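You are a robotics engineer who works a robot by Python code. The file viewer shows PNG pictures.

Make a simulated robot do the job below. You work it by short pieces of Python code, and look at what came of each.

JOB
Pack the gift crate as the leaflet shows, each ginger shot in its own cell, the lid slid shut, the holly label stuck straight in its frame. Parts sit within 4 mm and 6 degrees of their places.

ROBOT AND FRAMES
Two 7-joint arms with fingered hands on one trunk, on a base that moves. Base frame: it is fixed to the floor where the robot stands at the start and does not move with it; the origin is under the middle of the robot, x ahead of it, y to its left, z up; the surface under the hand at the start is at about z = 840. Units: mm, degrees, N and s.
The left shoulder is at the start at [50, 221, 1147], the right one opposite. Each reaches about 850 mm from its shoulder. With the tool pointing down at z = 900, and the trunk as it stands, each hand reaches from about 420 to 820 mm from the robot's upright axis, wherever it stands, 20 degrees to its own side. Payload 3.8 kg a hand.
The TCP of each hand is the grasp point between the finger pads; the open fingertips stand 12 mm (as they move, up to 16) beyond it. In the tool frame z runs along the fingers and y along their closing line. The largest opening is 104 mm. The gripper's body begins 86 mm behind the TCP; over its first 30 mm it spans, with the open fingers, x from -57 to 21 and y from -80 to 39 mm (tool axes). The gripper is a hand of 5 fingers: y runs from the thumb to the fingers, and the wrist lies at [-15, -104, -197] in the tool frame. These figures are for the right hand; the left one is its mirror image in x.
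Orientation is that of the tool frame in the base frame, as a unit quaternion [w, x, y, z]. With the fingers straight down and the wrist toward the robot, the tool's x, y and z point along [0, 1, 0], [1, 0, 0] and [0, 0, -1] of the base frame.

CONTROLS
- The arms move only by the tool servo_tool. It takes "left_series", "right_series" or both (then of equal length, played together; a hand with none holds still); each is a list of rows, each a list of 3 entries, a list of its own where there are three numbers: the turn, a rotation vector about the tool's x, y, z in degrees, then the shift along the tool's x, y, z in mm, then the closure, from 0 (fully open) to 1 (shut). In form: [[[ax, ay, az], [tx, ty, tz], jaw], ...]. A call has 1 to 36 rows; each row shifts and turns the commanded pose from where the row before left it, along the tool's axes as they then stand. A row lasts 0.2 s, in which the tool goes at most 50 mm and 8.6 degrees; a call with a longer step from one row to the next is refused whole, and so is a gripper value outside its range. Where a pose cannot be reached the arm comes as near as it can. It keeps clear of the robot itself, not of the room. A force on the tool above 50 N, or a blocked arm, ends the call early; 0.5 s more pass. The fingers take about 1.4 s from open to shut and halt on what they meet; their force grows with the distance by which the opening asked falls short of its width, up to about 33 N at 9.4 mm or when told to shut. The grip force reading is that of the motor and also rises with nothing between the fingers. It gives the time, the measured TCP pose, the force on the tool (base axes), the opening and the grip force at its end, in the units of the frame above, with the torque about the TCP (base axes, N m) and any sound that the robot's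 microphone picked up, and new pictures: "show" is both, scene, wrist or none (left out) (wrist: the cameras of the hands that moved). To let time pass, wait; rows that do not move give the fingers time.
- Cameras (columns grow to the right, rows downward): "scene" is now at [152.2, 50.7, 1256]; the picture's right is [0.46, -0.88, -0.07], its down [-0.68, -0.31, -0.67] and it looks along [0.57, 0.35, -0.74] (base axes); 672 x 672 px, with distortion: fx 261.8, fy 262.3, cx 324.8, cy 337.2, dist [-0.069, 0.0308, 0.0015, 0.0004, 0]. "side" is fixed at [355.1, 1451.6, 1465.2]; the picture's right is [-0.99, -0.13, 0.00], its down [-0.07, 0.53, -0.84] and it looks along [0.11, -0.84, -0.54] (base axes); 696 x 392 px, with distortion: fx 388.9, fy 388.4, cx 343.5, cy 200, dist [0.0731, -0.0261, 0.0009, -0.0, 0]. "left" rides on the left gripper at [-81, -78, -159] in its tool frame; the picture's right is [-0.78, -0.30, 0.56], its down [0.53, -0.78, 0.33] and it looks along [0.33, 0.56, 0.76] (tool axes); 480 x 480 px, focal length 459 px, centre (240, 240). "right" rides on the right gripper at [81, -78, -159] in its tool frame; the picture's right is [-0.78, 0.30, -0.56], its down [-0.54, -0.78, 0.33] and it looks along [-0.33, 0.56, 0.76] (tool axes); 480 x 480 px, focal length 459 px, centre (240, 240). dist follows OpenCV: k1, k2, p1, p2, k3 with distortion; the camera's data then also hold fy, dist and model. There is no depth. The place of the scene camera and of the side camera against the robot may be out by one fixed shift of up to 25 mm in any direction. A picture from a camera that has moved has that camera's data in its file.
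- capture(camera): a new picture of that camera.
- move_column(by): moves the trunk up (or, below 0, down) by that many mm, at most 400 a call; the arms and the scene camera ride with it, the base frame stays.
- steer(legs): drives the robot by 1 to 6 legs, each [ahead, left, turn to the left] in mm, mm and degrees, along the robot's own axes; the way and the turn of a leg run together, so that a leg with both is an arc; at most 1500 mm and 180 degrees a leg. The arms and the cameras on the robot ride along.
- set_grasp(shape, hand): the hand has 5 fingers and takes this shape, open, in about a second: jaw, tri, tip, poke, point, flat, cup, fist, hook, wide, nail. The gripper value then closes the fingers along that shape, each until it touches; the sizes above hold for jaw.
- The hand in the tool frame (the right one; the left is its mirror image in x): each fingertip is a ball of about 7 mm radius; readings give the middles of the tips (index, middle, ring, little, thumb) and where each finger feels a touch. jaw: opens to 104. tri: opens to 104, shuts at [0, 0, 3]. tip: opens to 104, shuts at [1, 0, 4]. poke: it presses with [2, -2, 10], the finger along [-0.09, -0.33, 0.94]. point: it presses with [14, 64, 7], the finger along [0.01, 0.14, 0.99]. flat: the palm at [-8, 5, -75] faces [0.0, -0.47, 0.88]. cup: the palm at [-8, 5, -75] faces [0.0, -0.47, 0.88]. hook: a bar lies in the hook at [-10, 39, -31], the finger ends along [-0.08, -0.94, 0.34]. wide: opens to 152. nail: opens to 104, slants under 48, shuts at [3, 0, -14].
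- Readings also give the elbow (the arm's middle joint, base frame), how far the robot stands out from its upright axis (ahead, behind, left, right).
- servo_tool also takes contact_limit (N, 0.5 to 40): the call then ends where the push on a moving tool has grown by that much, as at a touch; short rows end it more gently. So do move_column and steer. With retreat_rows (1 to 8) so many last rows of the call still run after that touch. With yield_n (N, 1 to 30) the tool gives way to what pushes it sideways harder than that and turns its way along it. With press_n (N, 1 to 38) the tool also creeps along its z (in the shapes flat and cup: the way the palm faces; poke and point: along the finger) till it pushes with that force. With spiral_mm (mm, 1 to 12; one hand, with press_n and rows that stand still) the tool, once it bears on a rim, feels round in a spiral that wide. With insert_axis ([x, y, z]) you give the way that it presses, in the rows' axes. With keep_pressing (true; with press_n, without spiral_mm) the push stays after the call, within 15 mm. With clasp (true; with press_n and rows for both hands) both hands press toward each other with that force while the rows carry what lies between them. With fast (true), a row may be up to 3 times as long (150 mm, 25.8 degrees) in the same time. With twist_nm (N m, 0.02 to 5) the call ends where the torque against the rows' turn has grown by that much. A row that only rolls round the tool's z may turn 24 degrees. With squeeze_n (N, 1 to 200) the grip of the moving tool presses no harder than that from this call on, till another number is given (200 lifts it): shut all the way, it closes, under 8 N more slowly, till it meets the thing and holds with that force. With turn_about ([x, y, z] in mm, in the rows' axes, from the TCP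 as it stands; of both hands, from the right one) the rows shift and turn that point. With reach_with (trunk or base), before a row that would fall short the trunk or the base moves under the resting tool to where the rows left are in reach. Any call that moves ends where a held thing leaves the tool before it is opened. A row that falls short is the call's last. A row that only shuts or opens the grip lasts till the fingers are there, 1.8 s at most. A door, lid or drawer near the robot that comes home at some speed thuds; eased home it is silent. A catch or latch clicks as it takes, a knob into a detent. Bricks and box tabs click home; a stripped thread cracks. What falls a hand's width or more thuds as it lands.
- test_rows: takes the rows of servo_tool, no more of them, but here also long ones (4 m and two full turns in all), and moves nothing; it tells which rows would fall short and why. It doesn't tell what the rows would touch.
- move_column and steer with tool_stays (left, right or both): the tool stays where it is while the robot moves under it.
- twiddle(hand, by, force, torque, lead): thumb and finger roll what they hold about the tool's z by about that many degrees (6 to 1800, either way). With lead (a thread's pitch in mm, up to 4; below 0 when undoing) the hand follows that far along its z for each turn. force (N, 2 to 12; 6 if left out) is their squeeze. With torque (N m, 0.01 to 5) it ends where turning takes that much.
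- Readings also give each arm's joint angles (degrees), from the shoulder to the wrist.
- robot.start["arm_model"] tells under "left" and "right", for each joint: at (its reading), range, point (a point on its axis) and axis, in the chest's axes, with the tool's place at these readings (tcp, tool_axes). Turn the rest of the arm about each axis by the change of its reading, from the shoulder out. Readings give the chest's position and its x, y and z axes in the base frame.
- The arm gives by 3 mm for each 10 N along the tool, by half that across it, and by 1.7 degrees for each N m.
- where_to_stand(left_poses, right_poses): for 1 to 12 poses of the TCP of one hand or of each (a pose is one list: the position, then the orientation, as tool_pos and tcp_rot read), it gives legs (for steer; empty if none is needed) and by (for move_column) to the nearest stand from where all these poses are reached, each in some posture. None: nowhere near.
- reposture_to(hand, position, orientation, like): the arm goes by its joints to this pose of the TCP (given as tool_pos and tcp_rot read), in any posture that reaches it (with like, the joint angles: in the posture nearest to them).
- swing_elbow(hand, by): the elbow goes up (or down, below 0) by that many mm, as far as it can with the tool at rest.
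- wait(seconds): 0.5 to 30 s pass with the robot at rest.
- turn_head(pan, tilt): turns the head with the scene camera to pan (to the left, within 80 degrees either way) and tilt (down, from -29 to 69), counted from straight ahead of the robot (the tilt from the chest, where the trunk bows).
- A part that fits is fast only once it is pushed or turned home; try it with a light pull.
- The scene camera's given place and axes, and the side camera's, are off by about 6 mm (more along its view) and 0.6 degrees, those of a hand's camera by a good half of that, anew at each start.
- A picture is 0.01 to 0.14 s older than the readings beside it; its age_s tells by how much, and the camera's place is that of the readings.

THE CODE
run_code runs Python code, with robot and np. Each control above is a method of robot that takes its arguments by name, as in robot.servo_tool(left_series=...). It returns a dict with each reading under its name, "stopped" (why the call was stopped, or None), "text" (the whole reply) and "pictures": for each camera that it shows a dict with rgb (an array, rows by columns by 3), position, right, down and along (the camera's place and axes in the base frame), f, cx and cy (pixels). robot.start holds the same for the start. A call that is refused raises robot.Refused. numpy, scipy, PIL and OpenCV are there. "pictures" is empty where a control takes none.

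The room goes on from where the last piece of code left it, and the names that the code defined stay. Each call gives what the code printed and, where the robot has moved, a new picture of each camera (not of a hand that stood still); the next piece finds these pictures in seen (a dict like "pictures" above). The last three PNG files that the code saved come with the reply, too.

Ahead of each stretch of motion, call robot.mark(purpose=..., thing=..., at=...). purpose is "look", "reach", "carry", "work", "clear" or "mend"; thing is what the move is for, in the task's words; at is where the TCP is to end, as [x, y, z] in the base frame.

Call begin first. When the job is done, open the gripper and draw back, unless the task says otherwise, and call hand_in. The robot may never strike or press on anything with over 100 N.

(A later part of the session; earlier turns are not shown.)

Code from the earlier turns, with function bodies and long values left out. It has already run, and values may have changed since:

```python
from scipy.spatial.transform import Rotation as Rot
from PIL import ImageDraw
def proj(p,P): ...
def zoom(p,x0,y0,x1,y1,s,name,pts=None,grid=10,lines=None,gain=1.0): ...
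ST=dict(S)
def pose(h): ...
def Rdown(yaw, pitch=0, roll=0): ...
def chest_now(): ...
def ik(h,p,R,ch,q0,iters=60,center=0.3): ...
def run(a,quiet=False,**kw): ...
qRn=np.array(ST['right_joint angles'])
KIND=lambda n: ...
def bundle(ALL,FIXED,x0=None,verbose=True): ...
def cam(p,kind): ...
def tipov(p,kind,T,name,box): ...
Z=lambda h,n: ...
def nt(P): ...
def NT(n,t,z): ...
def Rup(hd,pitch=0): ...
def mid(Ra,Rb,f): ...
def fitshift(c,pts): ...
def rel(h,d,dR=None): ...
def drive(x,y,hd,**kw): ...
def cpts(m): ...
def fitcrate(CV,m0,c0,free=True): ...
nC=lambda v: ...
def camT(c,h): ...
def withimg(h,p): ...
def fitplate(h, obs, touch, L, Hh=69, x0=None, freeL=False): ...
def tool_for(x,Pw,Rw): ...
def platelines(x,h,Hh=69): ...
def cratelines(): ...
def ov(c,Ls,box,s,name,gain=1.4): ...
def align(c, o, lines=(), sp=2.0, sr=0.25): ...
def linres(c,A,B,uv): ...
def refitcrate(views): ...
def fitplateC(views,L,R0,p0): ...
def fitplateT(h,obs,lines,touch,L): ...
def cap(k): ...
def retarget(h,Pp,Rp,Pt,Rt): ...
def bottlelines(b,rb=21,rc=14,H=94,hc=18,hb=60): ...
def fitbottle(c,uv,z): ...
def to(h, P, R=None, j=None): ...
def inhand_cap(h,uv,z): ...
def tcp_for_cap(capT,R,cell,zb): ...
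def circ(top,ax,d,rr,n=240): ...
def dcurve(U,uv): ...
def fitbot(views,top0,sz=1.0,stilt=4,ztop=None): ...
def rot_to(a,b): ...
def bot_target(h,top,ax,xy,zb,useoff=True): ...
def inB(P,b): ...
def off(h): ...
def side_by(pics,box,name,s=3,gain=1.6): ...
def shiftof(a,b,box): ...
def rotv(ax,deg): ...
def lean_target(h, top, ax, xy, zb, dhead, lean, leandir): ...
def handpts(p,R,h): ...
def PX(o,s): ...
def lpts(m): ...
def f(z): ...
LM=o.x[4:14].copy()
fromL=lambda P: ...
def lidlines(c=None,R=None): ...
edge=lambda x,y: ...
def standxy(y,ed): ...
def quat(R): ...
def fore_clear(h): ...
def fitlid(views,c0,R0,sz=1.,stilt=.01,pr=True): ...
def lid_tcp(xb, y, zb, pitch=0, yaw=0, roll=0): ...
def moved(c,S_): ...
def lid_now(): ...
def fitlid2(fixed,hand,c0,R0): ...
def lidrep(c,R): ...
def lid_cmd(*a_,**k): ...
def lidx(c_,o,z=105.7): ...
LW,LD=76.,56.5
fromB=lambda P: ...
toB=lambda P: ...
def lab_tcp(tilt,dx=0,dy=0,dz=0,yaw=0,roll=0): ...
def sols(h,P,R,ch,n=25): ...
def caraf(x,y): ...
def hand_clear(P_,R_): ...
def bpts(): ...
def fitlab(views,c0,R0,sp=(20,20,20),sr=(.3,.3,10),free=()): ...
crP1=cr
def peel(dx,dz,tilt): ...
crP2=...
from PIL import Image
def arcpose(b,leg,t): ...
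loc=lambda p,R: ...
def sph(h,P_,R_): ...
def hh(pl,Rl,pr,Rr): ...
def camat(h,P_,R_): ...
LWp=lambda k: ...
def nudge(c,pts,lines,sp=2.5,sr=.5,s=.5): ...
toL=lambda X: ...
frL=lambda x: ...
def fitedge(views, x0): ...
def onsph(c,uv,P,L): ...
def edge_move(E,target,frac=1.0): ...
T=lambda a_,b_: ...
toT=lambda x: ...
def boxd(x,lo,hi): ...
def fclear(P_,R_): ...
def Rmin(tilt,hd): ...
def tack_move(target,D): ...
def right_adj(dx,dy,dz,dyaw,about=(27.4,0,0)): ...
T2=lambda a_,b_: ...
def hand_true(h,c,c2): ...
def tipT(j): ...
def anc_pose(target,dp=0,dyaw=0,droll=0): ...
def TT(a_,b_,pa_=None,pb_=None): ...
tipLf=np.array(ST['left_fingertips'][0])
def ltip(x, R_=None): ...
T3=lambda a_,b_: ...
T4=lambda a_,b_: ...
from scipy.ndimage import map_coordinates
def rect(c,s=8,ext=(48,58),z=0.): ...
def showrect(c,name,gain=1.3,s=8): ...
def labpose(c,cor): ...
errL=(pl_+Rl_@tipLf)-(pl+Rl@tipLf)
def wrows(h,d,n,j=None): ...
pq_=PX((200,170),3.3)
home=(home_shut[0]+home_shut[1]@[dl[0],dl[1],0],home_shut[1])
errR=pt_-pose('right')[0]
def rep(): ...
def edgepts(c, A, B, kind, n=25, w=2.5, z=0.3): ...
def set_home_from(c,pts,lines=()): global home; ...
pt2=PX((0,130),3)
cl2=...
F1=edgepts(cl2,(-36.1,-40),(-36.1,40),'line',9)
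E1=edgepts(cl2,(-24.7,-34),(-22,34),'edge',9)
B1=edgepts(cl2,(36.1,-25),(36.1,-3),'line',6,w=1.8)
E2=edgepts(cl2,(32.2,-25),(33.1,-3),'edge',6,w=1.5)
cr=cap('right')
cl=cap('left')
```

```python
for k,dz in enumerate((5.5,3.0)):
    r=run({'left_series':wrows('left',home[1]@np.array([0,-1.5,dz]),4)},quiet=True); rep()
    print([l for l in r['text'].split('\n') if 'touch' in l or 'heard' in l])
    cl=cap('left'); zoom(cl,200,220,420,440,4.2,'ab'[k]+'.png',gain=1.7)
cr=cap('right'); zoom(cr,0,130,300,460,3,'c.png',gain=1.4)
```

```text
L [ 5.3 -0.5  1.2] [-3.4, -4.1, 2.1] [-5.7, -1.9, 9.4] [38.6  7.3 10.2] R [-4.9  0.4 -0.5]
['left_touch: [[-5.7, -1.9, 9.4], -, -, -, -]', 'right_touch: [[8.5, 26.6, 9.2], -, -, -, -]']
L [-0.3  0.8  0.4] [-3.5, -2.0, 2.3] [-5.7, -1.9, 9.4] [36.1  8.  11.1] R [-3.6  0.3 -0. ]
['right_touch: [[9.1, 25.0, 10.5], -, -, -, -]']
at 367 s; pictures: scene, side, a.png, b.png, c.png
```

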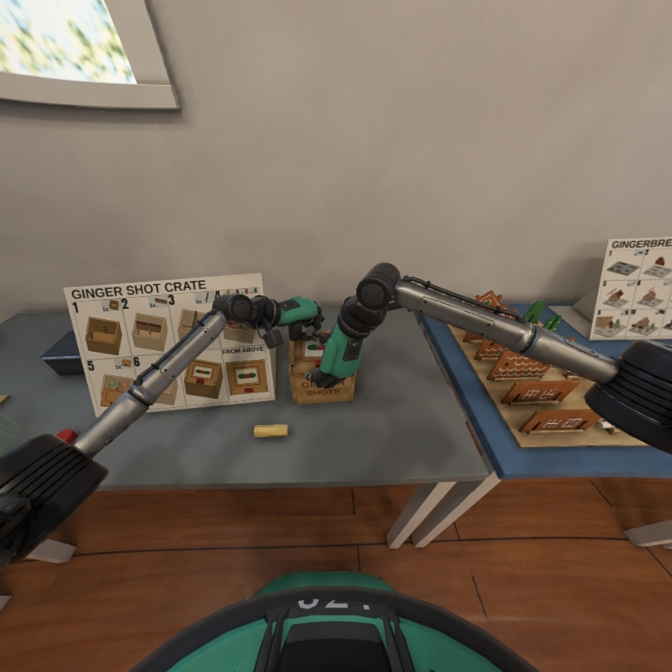

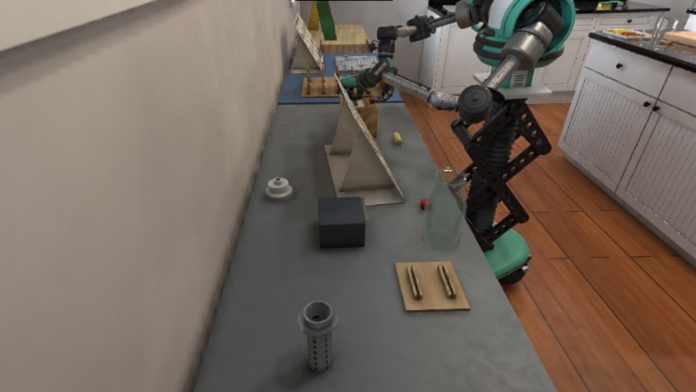

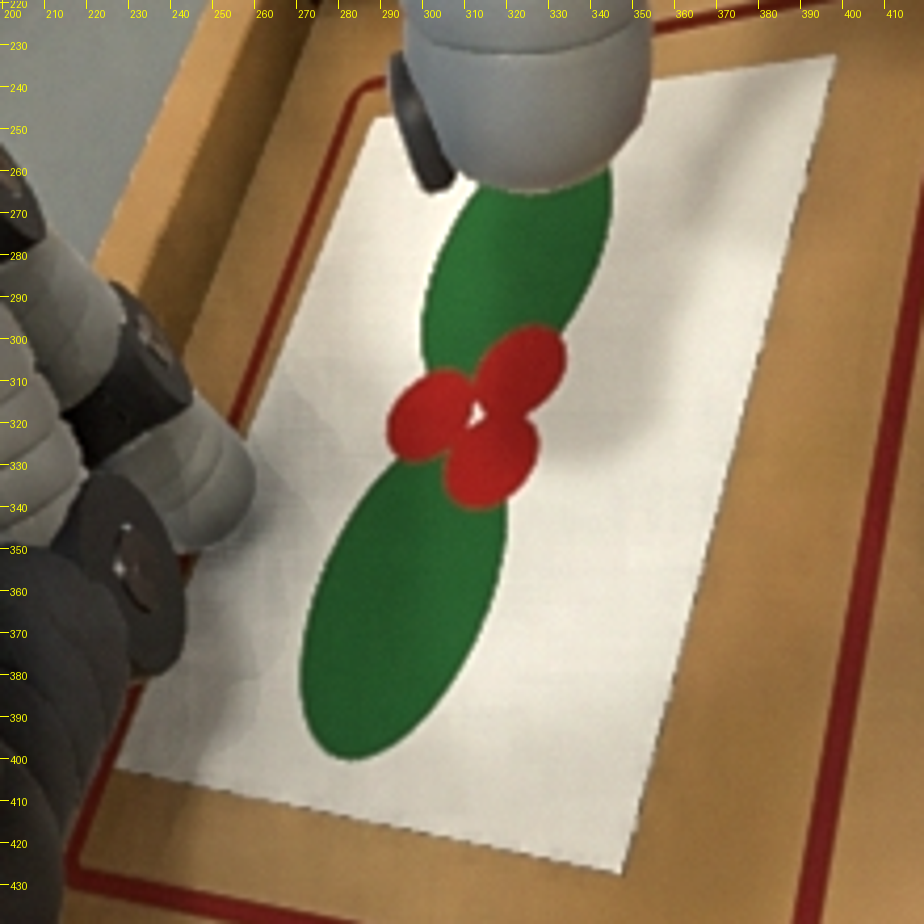

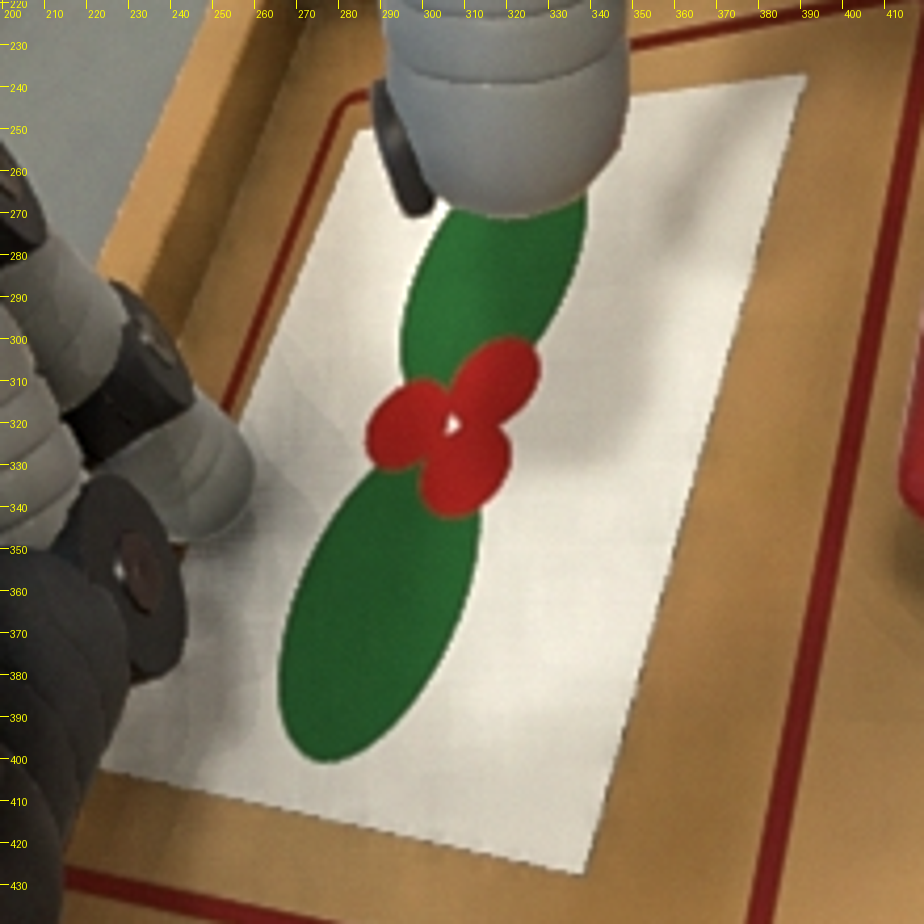

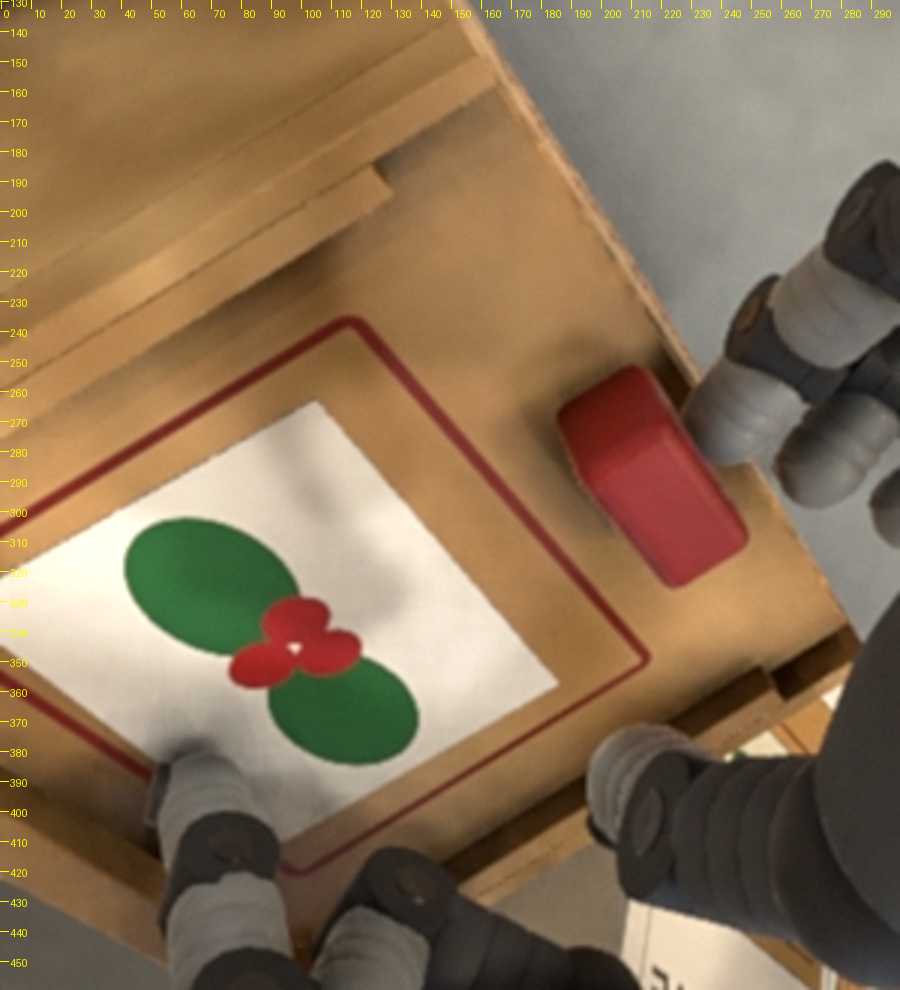

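```python
print(home, errL, errR, tipLf, LM, LD, LW)
cs=cap('scene'); cl=cap('left'); cr=cap('right'); cd=cap('side')
Image.fromarray(cs['rgb']).save('s.png'); Image.fromarray(cl['rgb']).save('l.png'); Image.fromarray(cr['rgb']).save('r.png')
print(ST['left_fingertips'],ST['right_fingertips'],ST['right_wrist_force'],ST['left_wrist_force'])
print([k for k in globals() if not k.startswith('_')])
```

```text
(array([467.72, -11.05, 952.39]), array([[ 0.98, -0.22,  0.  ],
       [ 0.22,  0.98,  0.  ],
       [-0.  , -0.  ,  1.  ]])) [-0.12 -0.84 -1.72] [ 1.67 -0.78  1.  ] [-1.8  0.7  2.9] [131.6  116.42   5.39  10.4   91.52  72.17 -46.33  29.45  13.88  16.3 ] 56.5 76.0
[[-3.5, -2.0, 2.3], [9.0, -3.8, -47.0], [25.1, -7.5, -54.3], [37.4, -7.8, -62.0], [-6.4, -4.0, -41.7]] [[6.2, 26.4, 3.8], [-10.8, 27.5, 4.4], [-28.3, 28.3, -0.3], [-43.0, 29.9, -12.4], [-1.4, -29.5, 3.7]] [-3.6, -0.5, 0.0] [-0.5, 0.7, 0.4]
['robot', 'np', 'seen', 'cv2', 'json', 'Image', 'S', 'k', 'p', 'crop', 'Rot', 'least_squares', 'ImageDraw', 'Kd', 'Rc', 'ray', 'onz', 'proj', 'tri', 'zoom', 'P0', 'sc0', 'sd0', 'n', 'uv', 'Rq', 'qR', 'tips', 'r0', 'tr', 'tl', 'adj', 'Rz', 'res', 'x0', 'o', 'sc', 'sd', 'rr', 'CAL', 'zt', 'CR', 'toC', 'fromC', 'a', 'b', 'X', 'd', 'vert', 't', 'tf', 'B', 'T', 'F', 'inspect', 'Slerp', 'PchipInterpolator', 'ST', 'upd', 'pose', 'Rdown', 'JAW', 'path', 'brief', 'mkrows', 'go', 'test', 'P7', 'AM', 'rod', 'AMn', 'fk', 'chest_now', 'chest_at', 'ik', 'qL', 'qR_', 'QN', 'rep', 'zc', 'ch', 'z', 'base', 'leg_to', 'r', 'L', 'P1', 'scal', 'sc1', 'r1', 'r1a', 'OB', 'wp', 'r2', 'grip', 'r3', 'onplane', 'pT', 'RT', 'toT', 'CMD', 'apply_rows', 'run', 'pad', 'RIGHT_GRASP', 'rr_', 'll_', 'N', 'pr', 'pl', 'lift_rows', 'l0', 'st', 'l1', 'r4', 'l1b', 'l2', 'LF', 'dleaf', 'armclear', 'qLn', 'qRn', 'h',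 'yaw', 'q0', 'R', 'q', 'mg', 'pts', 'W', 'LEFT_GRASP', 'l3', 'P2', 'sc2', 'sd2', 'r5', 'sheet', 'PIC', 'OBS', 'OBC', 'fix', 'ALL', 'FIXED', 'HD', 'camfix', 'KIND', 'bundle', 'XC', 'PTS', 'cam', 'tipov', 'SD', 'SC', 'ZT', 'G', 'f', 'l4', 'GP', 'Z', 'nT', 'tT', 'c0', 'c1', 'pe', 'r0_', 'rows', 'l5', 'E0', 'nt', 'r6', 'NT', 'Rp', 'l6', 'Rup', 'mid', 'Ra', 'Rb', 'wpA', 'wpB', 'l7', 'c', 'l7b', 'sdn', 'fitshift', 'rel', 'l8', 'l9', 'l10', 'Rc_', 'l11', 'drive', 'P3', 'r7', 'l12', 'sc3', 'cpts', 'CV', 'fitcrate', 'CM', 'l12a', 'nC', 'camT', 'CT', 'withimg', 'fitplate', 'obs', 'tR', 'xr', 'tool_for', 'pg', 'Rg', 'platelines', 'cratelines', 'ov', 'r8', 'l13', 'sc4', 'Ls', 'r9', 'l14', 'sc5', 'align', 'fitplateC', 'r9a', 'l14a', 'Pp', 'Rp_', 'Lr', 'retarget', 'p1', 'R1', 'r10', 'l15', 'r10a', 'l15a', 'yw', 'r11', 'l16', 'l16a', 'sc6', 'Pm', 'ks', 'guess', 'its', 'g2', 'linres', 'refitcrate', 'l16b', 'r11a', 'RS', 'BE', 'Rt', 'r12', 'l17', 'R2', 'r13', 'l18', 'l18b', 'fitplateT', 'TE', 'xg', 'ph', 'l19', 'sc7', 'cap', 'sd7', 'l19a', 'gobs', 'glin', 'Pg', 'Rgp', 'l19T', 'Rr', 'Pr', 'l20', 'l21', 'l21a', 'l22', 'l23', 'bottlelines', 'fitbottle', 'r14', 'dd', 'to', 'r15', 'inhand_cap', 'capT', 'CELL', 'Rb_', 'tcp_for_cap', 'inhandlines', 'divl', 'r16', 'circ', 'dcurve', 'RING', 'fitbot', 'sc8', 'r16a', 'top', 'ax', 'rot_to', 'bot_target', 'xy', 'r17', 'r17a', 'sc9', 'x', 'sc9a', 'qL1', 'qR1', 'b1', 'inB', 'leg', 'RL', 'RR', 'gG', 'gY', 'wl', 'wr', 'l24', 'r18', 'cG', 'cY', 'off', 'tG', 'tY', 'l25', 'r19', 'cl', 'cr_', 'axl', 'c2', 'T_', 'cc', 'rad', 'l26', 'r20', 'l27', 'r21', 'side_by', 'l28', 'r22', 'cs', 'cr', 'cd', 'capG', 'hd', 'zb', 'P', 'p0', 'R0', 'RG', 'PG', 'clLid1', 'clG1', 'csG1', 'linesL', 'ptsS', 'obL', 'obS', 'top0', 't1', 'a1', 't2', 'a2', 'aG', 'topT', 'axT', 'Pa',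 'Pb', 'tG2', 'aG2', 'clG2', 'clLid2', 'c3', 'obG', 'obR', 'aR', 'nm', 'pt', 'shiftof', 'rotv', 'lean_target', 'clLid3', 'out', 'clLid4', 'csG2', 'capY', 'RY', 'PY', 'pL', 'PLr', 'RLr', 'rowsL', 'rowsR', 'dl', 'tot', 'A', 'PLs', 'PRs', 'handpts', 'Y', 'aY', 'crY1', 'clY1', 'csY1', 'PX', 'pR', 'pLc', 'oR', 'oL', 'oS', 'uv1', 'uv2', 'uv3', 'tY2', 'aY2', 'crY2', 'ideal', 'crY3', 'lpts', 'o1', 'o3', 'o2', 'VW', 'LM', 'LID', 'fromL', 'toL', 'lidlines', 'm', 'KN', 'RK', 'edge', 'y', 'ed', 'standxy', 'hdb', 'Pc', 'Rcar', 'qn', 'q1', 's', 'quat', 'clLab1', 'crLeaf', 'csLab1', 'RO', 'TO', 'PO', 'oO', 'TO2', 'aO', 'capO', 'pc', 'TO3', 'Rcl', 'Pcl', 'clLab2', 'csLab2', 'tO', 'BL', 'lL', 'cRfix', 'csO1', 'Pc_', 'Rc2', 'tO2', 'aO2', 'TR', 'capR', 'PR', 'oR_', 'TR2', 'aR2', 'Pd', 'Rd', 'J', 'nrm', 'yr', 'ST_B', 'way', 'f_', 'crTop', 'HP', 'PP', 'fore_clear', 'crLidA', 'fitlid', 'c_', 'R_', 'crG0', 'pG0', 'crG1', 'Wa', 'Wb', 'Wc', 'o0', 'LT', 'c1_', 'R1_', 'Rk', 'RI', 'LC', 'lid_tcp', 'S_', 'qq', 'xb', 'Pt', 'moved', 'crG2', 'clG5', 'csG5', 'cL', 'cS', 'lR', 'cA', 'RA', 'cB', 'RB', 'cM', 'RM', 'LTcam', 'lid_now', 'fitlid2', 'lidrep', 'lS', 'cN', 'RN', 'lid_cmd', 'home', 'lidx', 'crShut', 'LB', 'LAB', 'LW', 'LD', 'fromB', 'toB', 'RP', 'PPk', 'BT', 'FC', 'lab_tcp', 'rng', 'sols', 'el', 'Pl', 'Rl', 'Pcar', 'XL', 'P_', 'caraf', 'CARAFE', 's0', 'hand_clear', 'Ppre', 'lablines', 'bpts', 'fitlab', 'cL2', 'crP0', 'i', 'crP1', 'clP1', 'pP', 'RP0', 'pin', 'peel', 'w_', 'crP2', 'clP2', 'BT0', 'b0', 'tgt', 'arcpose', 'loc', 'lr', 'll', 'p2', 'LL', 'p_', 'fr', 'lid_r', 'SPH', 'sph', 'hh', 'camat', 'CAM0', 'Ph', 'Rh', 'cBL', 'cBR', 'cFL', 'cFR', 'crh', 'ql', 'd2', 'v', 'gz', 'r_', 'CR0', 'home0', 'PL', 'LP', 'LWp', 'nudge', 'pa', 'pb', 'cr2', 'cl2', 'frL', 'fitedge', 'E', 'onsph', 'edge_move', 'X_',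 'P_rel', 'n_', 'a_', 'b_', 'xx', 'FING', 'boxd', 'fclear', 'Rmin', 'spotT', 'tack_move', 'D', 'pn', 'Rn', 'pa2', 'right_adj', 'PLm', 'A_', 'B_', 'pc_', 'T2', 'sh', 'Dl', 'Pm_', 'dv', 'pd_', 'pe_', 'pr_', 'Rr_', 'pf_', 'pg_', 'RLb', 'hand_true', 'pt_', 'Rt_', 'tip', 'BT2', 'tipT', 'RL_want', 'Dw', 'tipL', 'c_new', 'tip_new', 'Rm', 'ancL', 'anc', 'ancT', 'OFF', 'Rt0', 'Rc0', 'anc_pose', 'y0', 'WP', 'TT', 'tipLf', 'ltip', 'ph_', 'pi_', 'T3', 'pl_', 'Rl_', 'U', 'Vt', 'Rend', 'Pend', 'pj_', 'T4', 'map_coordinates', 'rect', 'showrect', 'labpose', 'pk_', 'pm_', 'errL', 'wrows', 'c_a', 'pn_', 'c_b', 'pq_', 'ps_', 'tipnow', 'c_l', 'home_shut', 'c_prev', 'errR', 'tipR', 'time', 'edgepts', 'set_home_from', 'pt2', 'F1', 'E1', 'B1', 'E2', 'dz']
at 367 s; pictures: s.png, l.png, r.png
```

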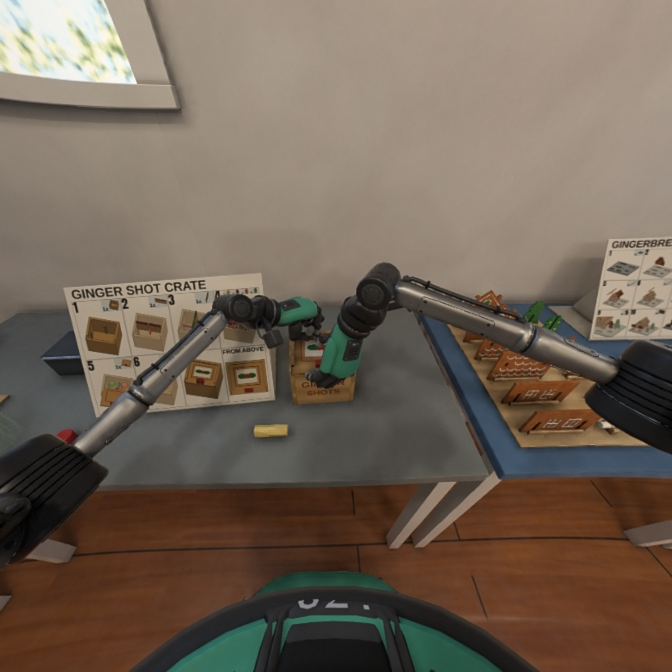

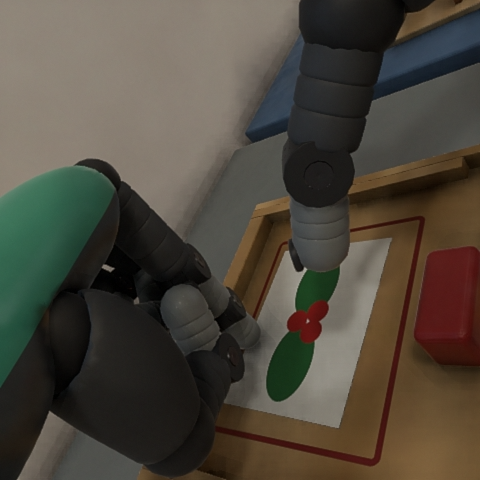

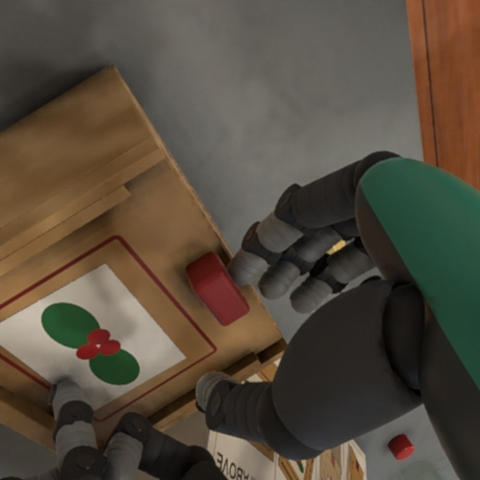

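```python
names=[k for k,v in globals().items() if isinstance(v,dict) and 'rgb' in v]
print(names)
def contact(ns,name,cols=3,s=480):
    rows_=-(-len(ns)//cols)
    im=Image.new('RGB',(cols*s,rows_*s))
    for i,k in enumerate(ns):
        a=Image.fromarray(np.clip(globals()[k]['rgb']*1.3,0,255).astype(np.uint8)).resize((s,s))
        ImageDraw.Draw(a).text((5,5),k,fill=(255,255,0))
        im.paste(a,((i%cols)*s,(i//cols)*s))
    im.save(name)
ns=[k for k in ['crP0','crP1','clP1','crP2','clP2','crh','cr2','cl2','c_a'] if k in names]
contact(ns,'a.png')
```

```text
['sc0', 'sd0', 'r0', 'sc', 'sd', 'sc1', 'r1', 'r1a', 'r2', 'r3', 'r4', 'l1b', 'l2', 'l3', 'sc2', 'sd2', 'r5', 'SD', 'SC', 'l4', 'c1', 'l5', 'r6', 'l6', 'l7', 'l7b', 'sdn', 'l8', 'l9', 'l10', 'l11', 'r7', 'l12', 'sc3', 'l12a', 'r8', 'l13', 'sc4', 'r9', 'l14', 'sc5', 'r9a', 'l14a', 'r10', 'l15', 'r10a', 'l15a', 'r11', 'l16', 'l16a', 'sc6', 'l16b', 'r11a', 'r12', 'l17', 'r13', 'l18', 'l18b', 'l19', 'sc7', 'sd7', 'l19a', 'l19T', 'l20', 'l21', 'l21a', 'l22', 'l23', 'r14', 'r15', 'r16', 'sc8', 'r16a', 'r17', 'r17a', 'sc9', 'sc9a', 'l24', 'r18', 'l25', 'r19', 'cl', 'c2', 'cc', 'l26', 'r20', 'l27', 'r21', 'l28', 'r22', 'cs', 'cr', 'cd', 'clLid1', 'clG1', 'csG1', 'clG2', 'clLid2', 'c3', 'clLid3', 'clLid4', 'csG2', 'crY1', 'clY1', 'csY1', 'crY2', 'crY3', 'clLab1', 'crLeaf', 'csLab1', 'clLab2', 'csLab2', 'cRfix', 'csO1', 'crTop', 'crLidA', 'c_', 'crG0', 'crG1', 'crG2', 'clG5', 'csG5', 'cS', 'crShut', 's0', 'cL2', 'crP0', 'crP1', 'clP1', 'crP2', 'clP2', 'crh', 'cr2', 'cl2', 'c_a', 'c_b', 'c_l', 'c_prev']
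at 367 s; pictures: a.png
```

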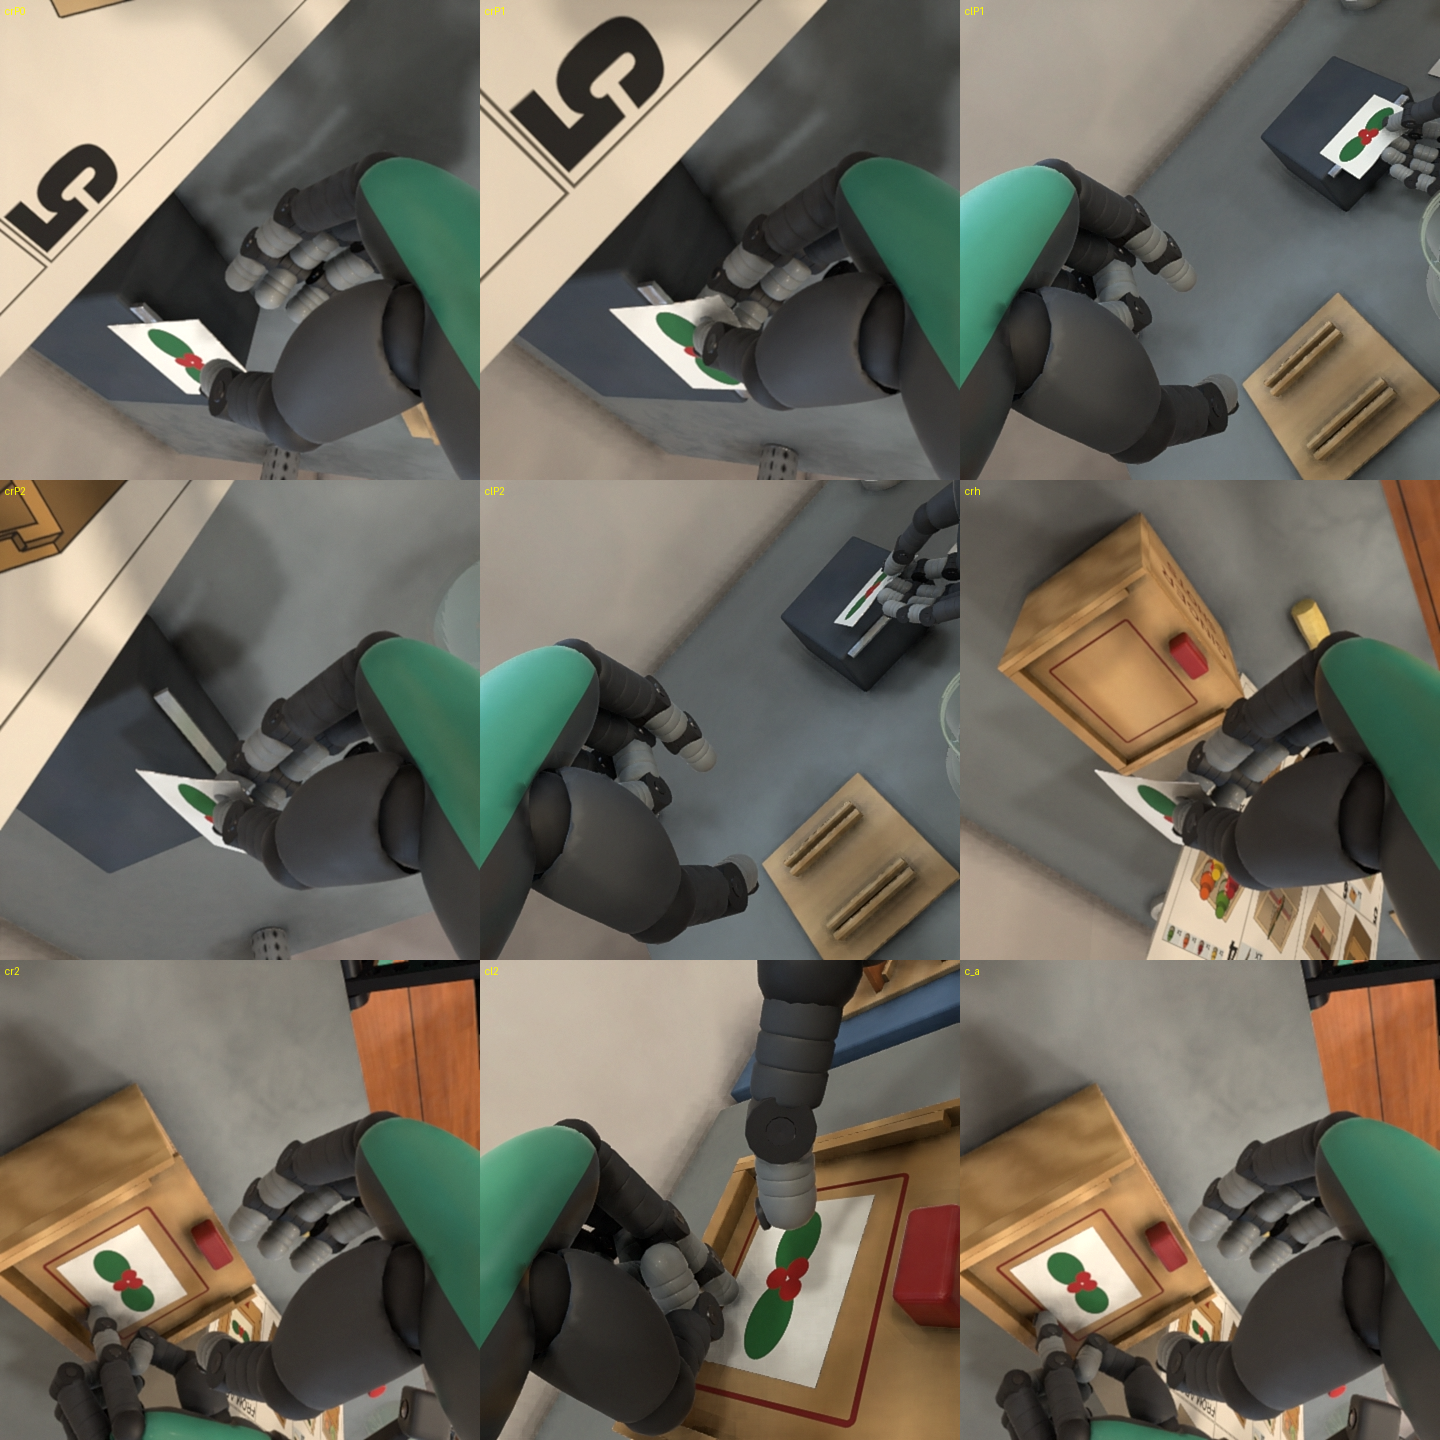

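```python
zoom(crP2,120,260,290,400,6,'a.png',gain=1.2)
zoom(crP1,115,265,295,405,6,'b.png',gain=1.2)
zoom(cl,200,200,440,480,4,'c.png',gain=1.8,grid=20)
```

```text
at 367 s; pictures: a.png, b.png, c.png
```

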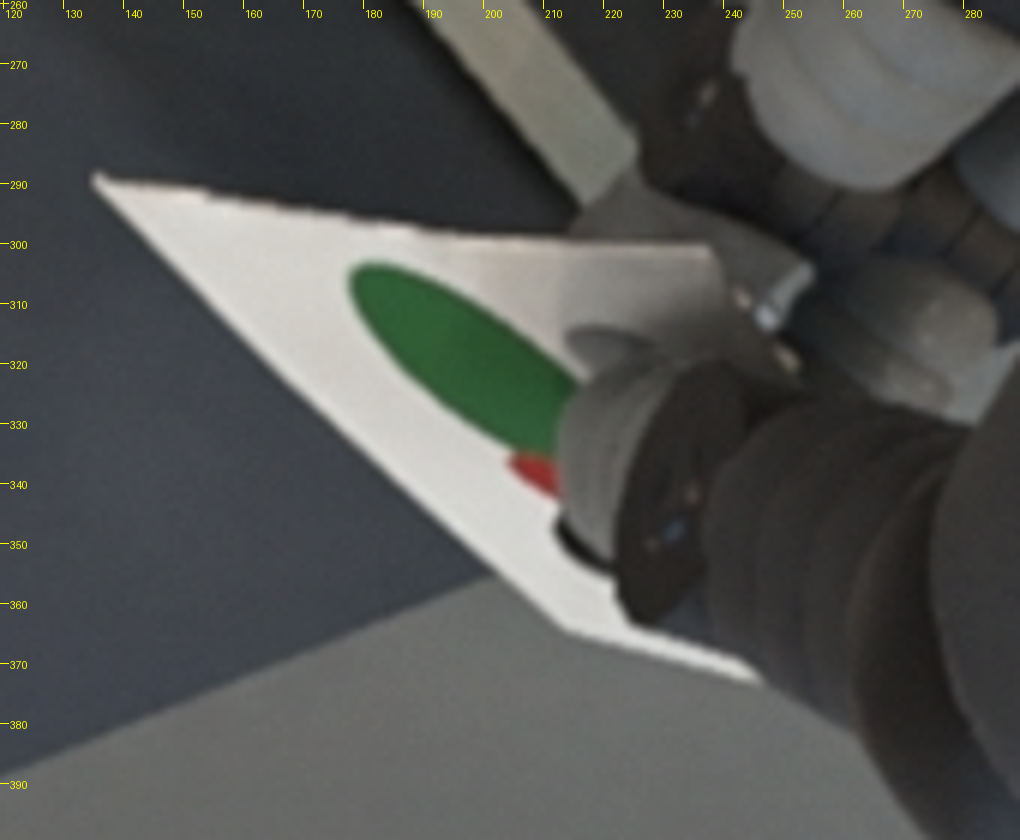

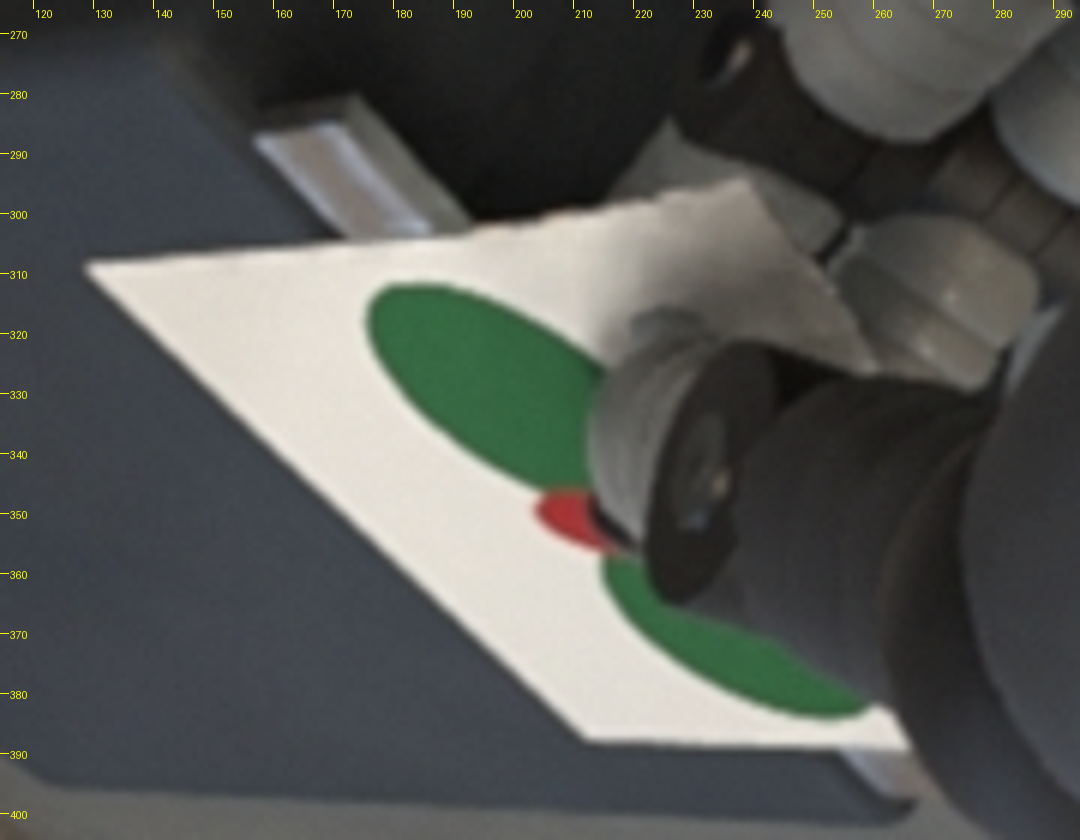

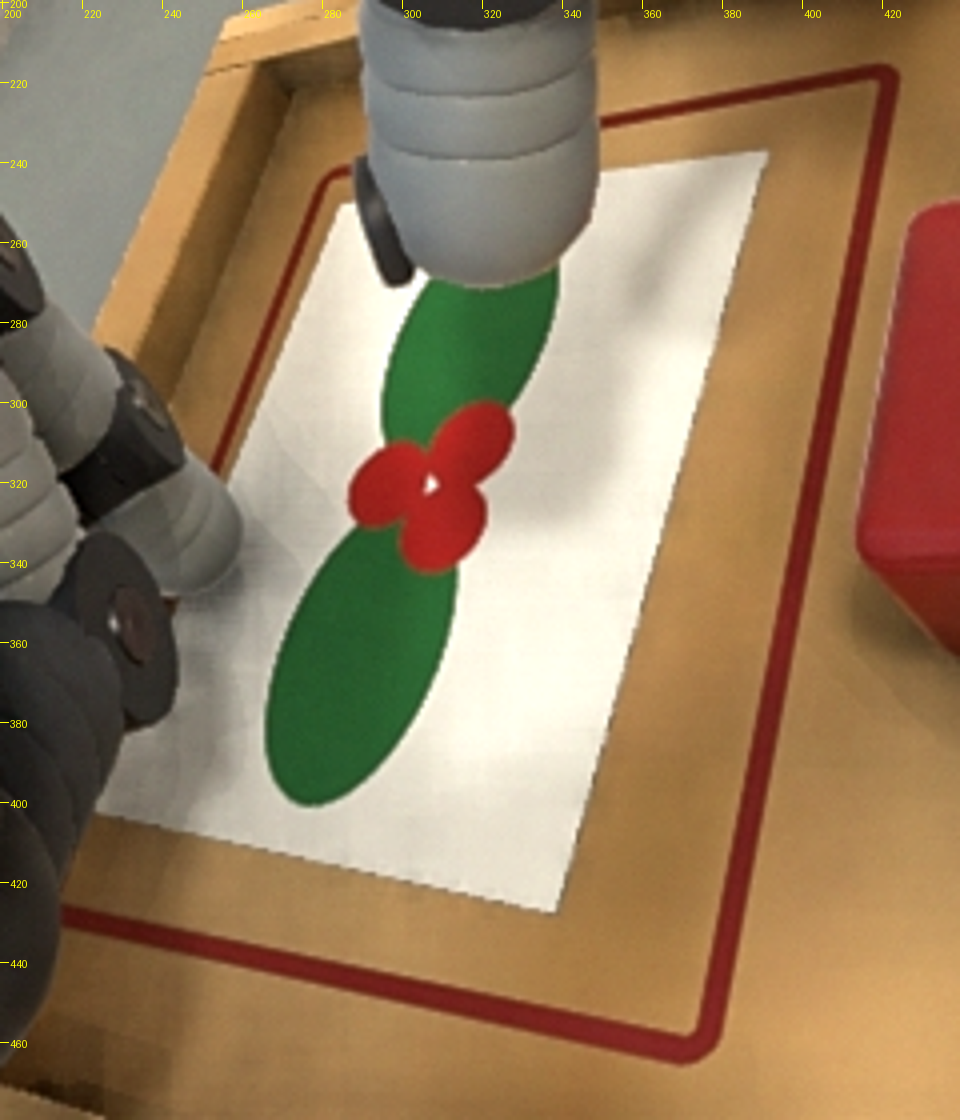

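```python
zoom(cr,0,200,260,460,4,'a.png',gain=1.5,grid=20)
qR=np.array(ST['right_joint angles']); qL=np.array(ST['left_joint angles']); print(qR,qL)
ch=chest_now()
for yaw in (15,25,35):
  for pit in (0,15,25,45):
    R=Rdown(yaw,pit,0); P=frL([-20,-20,5])
    for nm,q0 in (('now',qR),('nat',qRn)):
        q,e,m,pts=ik('right',P,R,ch,q0)
        print(yaw,pit,nm,q.round(),round(e,1),round(m),pts[3].round())
print(np.degrees(Rot.from_matrix(Rdown(15,25)@pose('right')[1].T).as_rotvec()))
```

```text
[  68.2   32.8  -72.2  101.    76.5  -75.5 -142.9] [ 41.   26.  -38.8  87.2  65.1 -48.7 -26.2]
15 0 now [ 148.  -23. -147.  105.  -28.   -3. -127.] 273.1 0 [ 147. -165. 1454.]
15 0 nat [  93.   26. -106.   98. -130.   62. -100.] 0.0 34 [ 284. -380. 1247.]
15 15 now [ 145.  -23. -147.  111.   24.  -25. -172.] 234.5 0 [ 156. -163. 1445.]
15 15 nat [  94.   28. -113.  107. -153.   64.  -82.] 0.0 11 [ 282. -389. 1245.]
15 25 now [ 141.  -23. -147.  114.   26.  -42. -172.] 219.6 0 [ 171. -161. 1431.]
15 25 nat [ 100.   23. -126.  110. -164.   67.  -64.] 7.5 0 [ 286. -368. 1273.]
15 45 now [ 126.  -23. -147.  113.   25.  -75. -172.] 217.5 0 [ 208. -156. 1378.]
15 45 nat [ 112.   -5. -147.  109. -164.   83.  -23.] 56.3 0 [ 269. -235. 1327.]
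25 0 now [ 144.  -21. -147.  106.  -26.   -7. -144.] 269.8 0 [ 163. -170. 1444.]
25 0 nat [  92.   29. -105.   98. -128.   56. -112.] 0.0 36 [ 280. -394. 1240.]
25 15 now [ 142.  -20. -147.  114.    5.  -30. -172.] 247.5 0 [ 173. -173. 1439.]
25 15 nat [  85.   35. -104.  108. -156.   56.  -97.] 0.0 8 [ 269. -421. 1212.]
25 25 now [ 21.  17. -39. 111.  -4. -58.  33.] 0.0 33 [ 117. -370.  990.]
25 25 nat [  90.   34. -114.  111. -164.   57.  -79.] 54.7 0 [ 271. -420. 1228.]
25 45 now [  2.   7. -28. 110. -24. -28.  29.] 0.0 30 [  21. -336.  961.]
25 45 nat [ 118.   -9. -147.  113. -164.   77.  -13.] 129.7 0 [ 254. -217. 1353.]
35 0 now [ 56.  27. -62.  98.  39. -70.  34.] 0.0 45 [ 238. -394. 1103.]
35 0 nat [  92.   31. -105.   98. -124.   50. -125.] 0.0 40 [ 278. -404. 1240.]
35 15 now [ 36.  26. -47. 107.  20. -62.  29.] 0.0 37 [ 178. -402. 1038.]
35 15 nat [  78.   39.  -96.  107. -153.   48. -113.] 0.0 11 [ 256. -441. 1188.]
35 25 now [ 23.  23. -39. 110.  10. -52.  23.] 0.0 34 [ 128. -395. 1002.]
35 25 nat [  55.   41.  -76.  111. -164.   47. -118.] 40.0 0 [ 215. -457. 1113.]
35 45 now [  3.  10. -24. 110.   8. -24.   2.] 0.0 33 [  31. -353.  963.]
35 45 nat [   3.   11.  -25.  110. -164.   24. -172.] 61.7 0 [  33. -355.  964.]
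[-86.25 -65.71 135.78]
at 367 s; pictures: a.png
```

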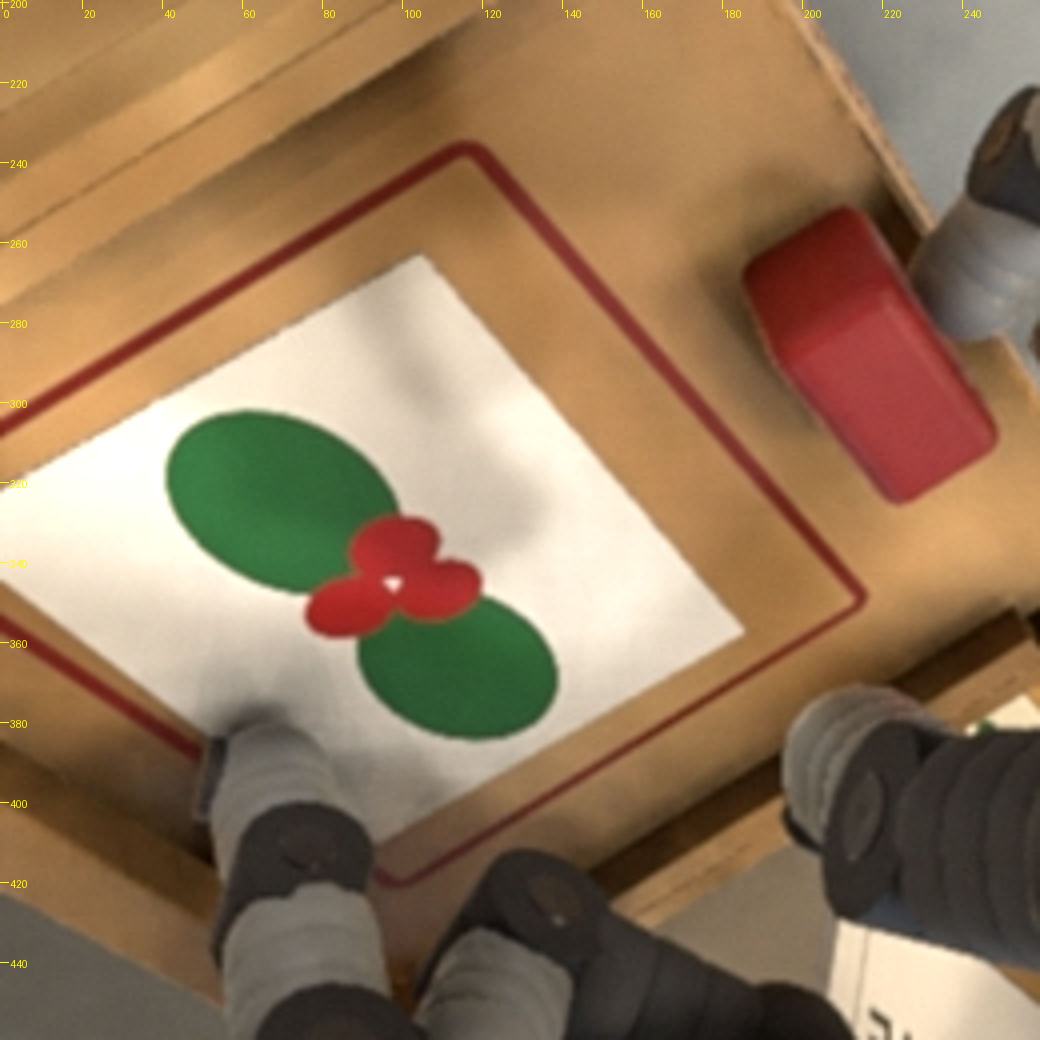

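```python
zoom(cl,330,200,440,280,9,'a.png',gain=1.6)
zoom(cl,310,400,420,480,9,'b.png',gain=1.6)
zoom(cl,240,220,330,330,9,'c.png',gain=1.8)
```

```text
at 367 s; pictures: a.png, b.png, c.png
```

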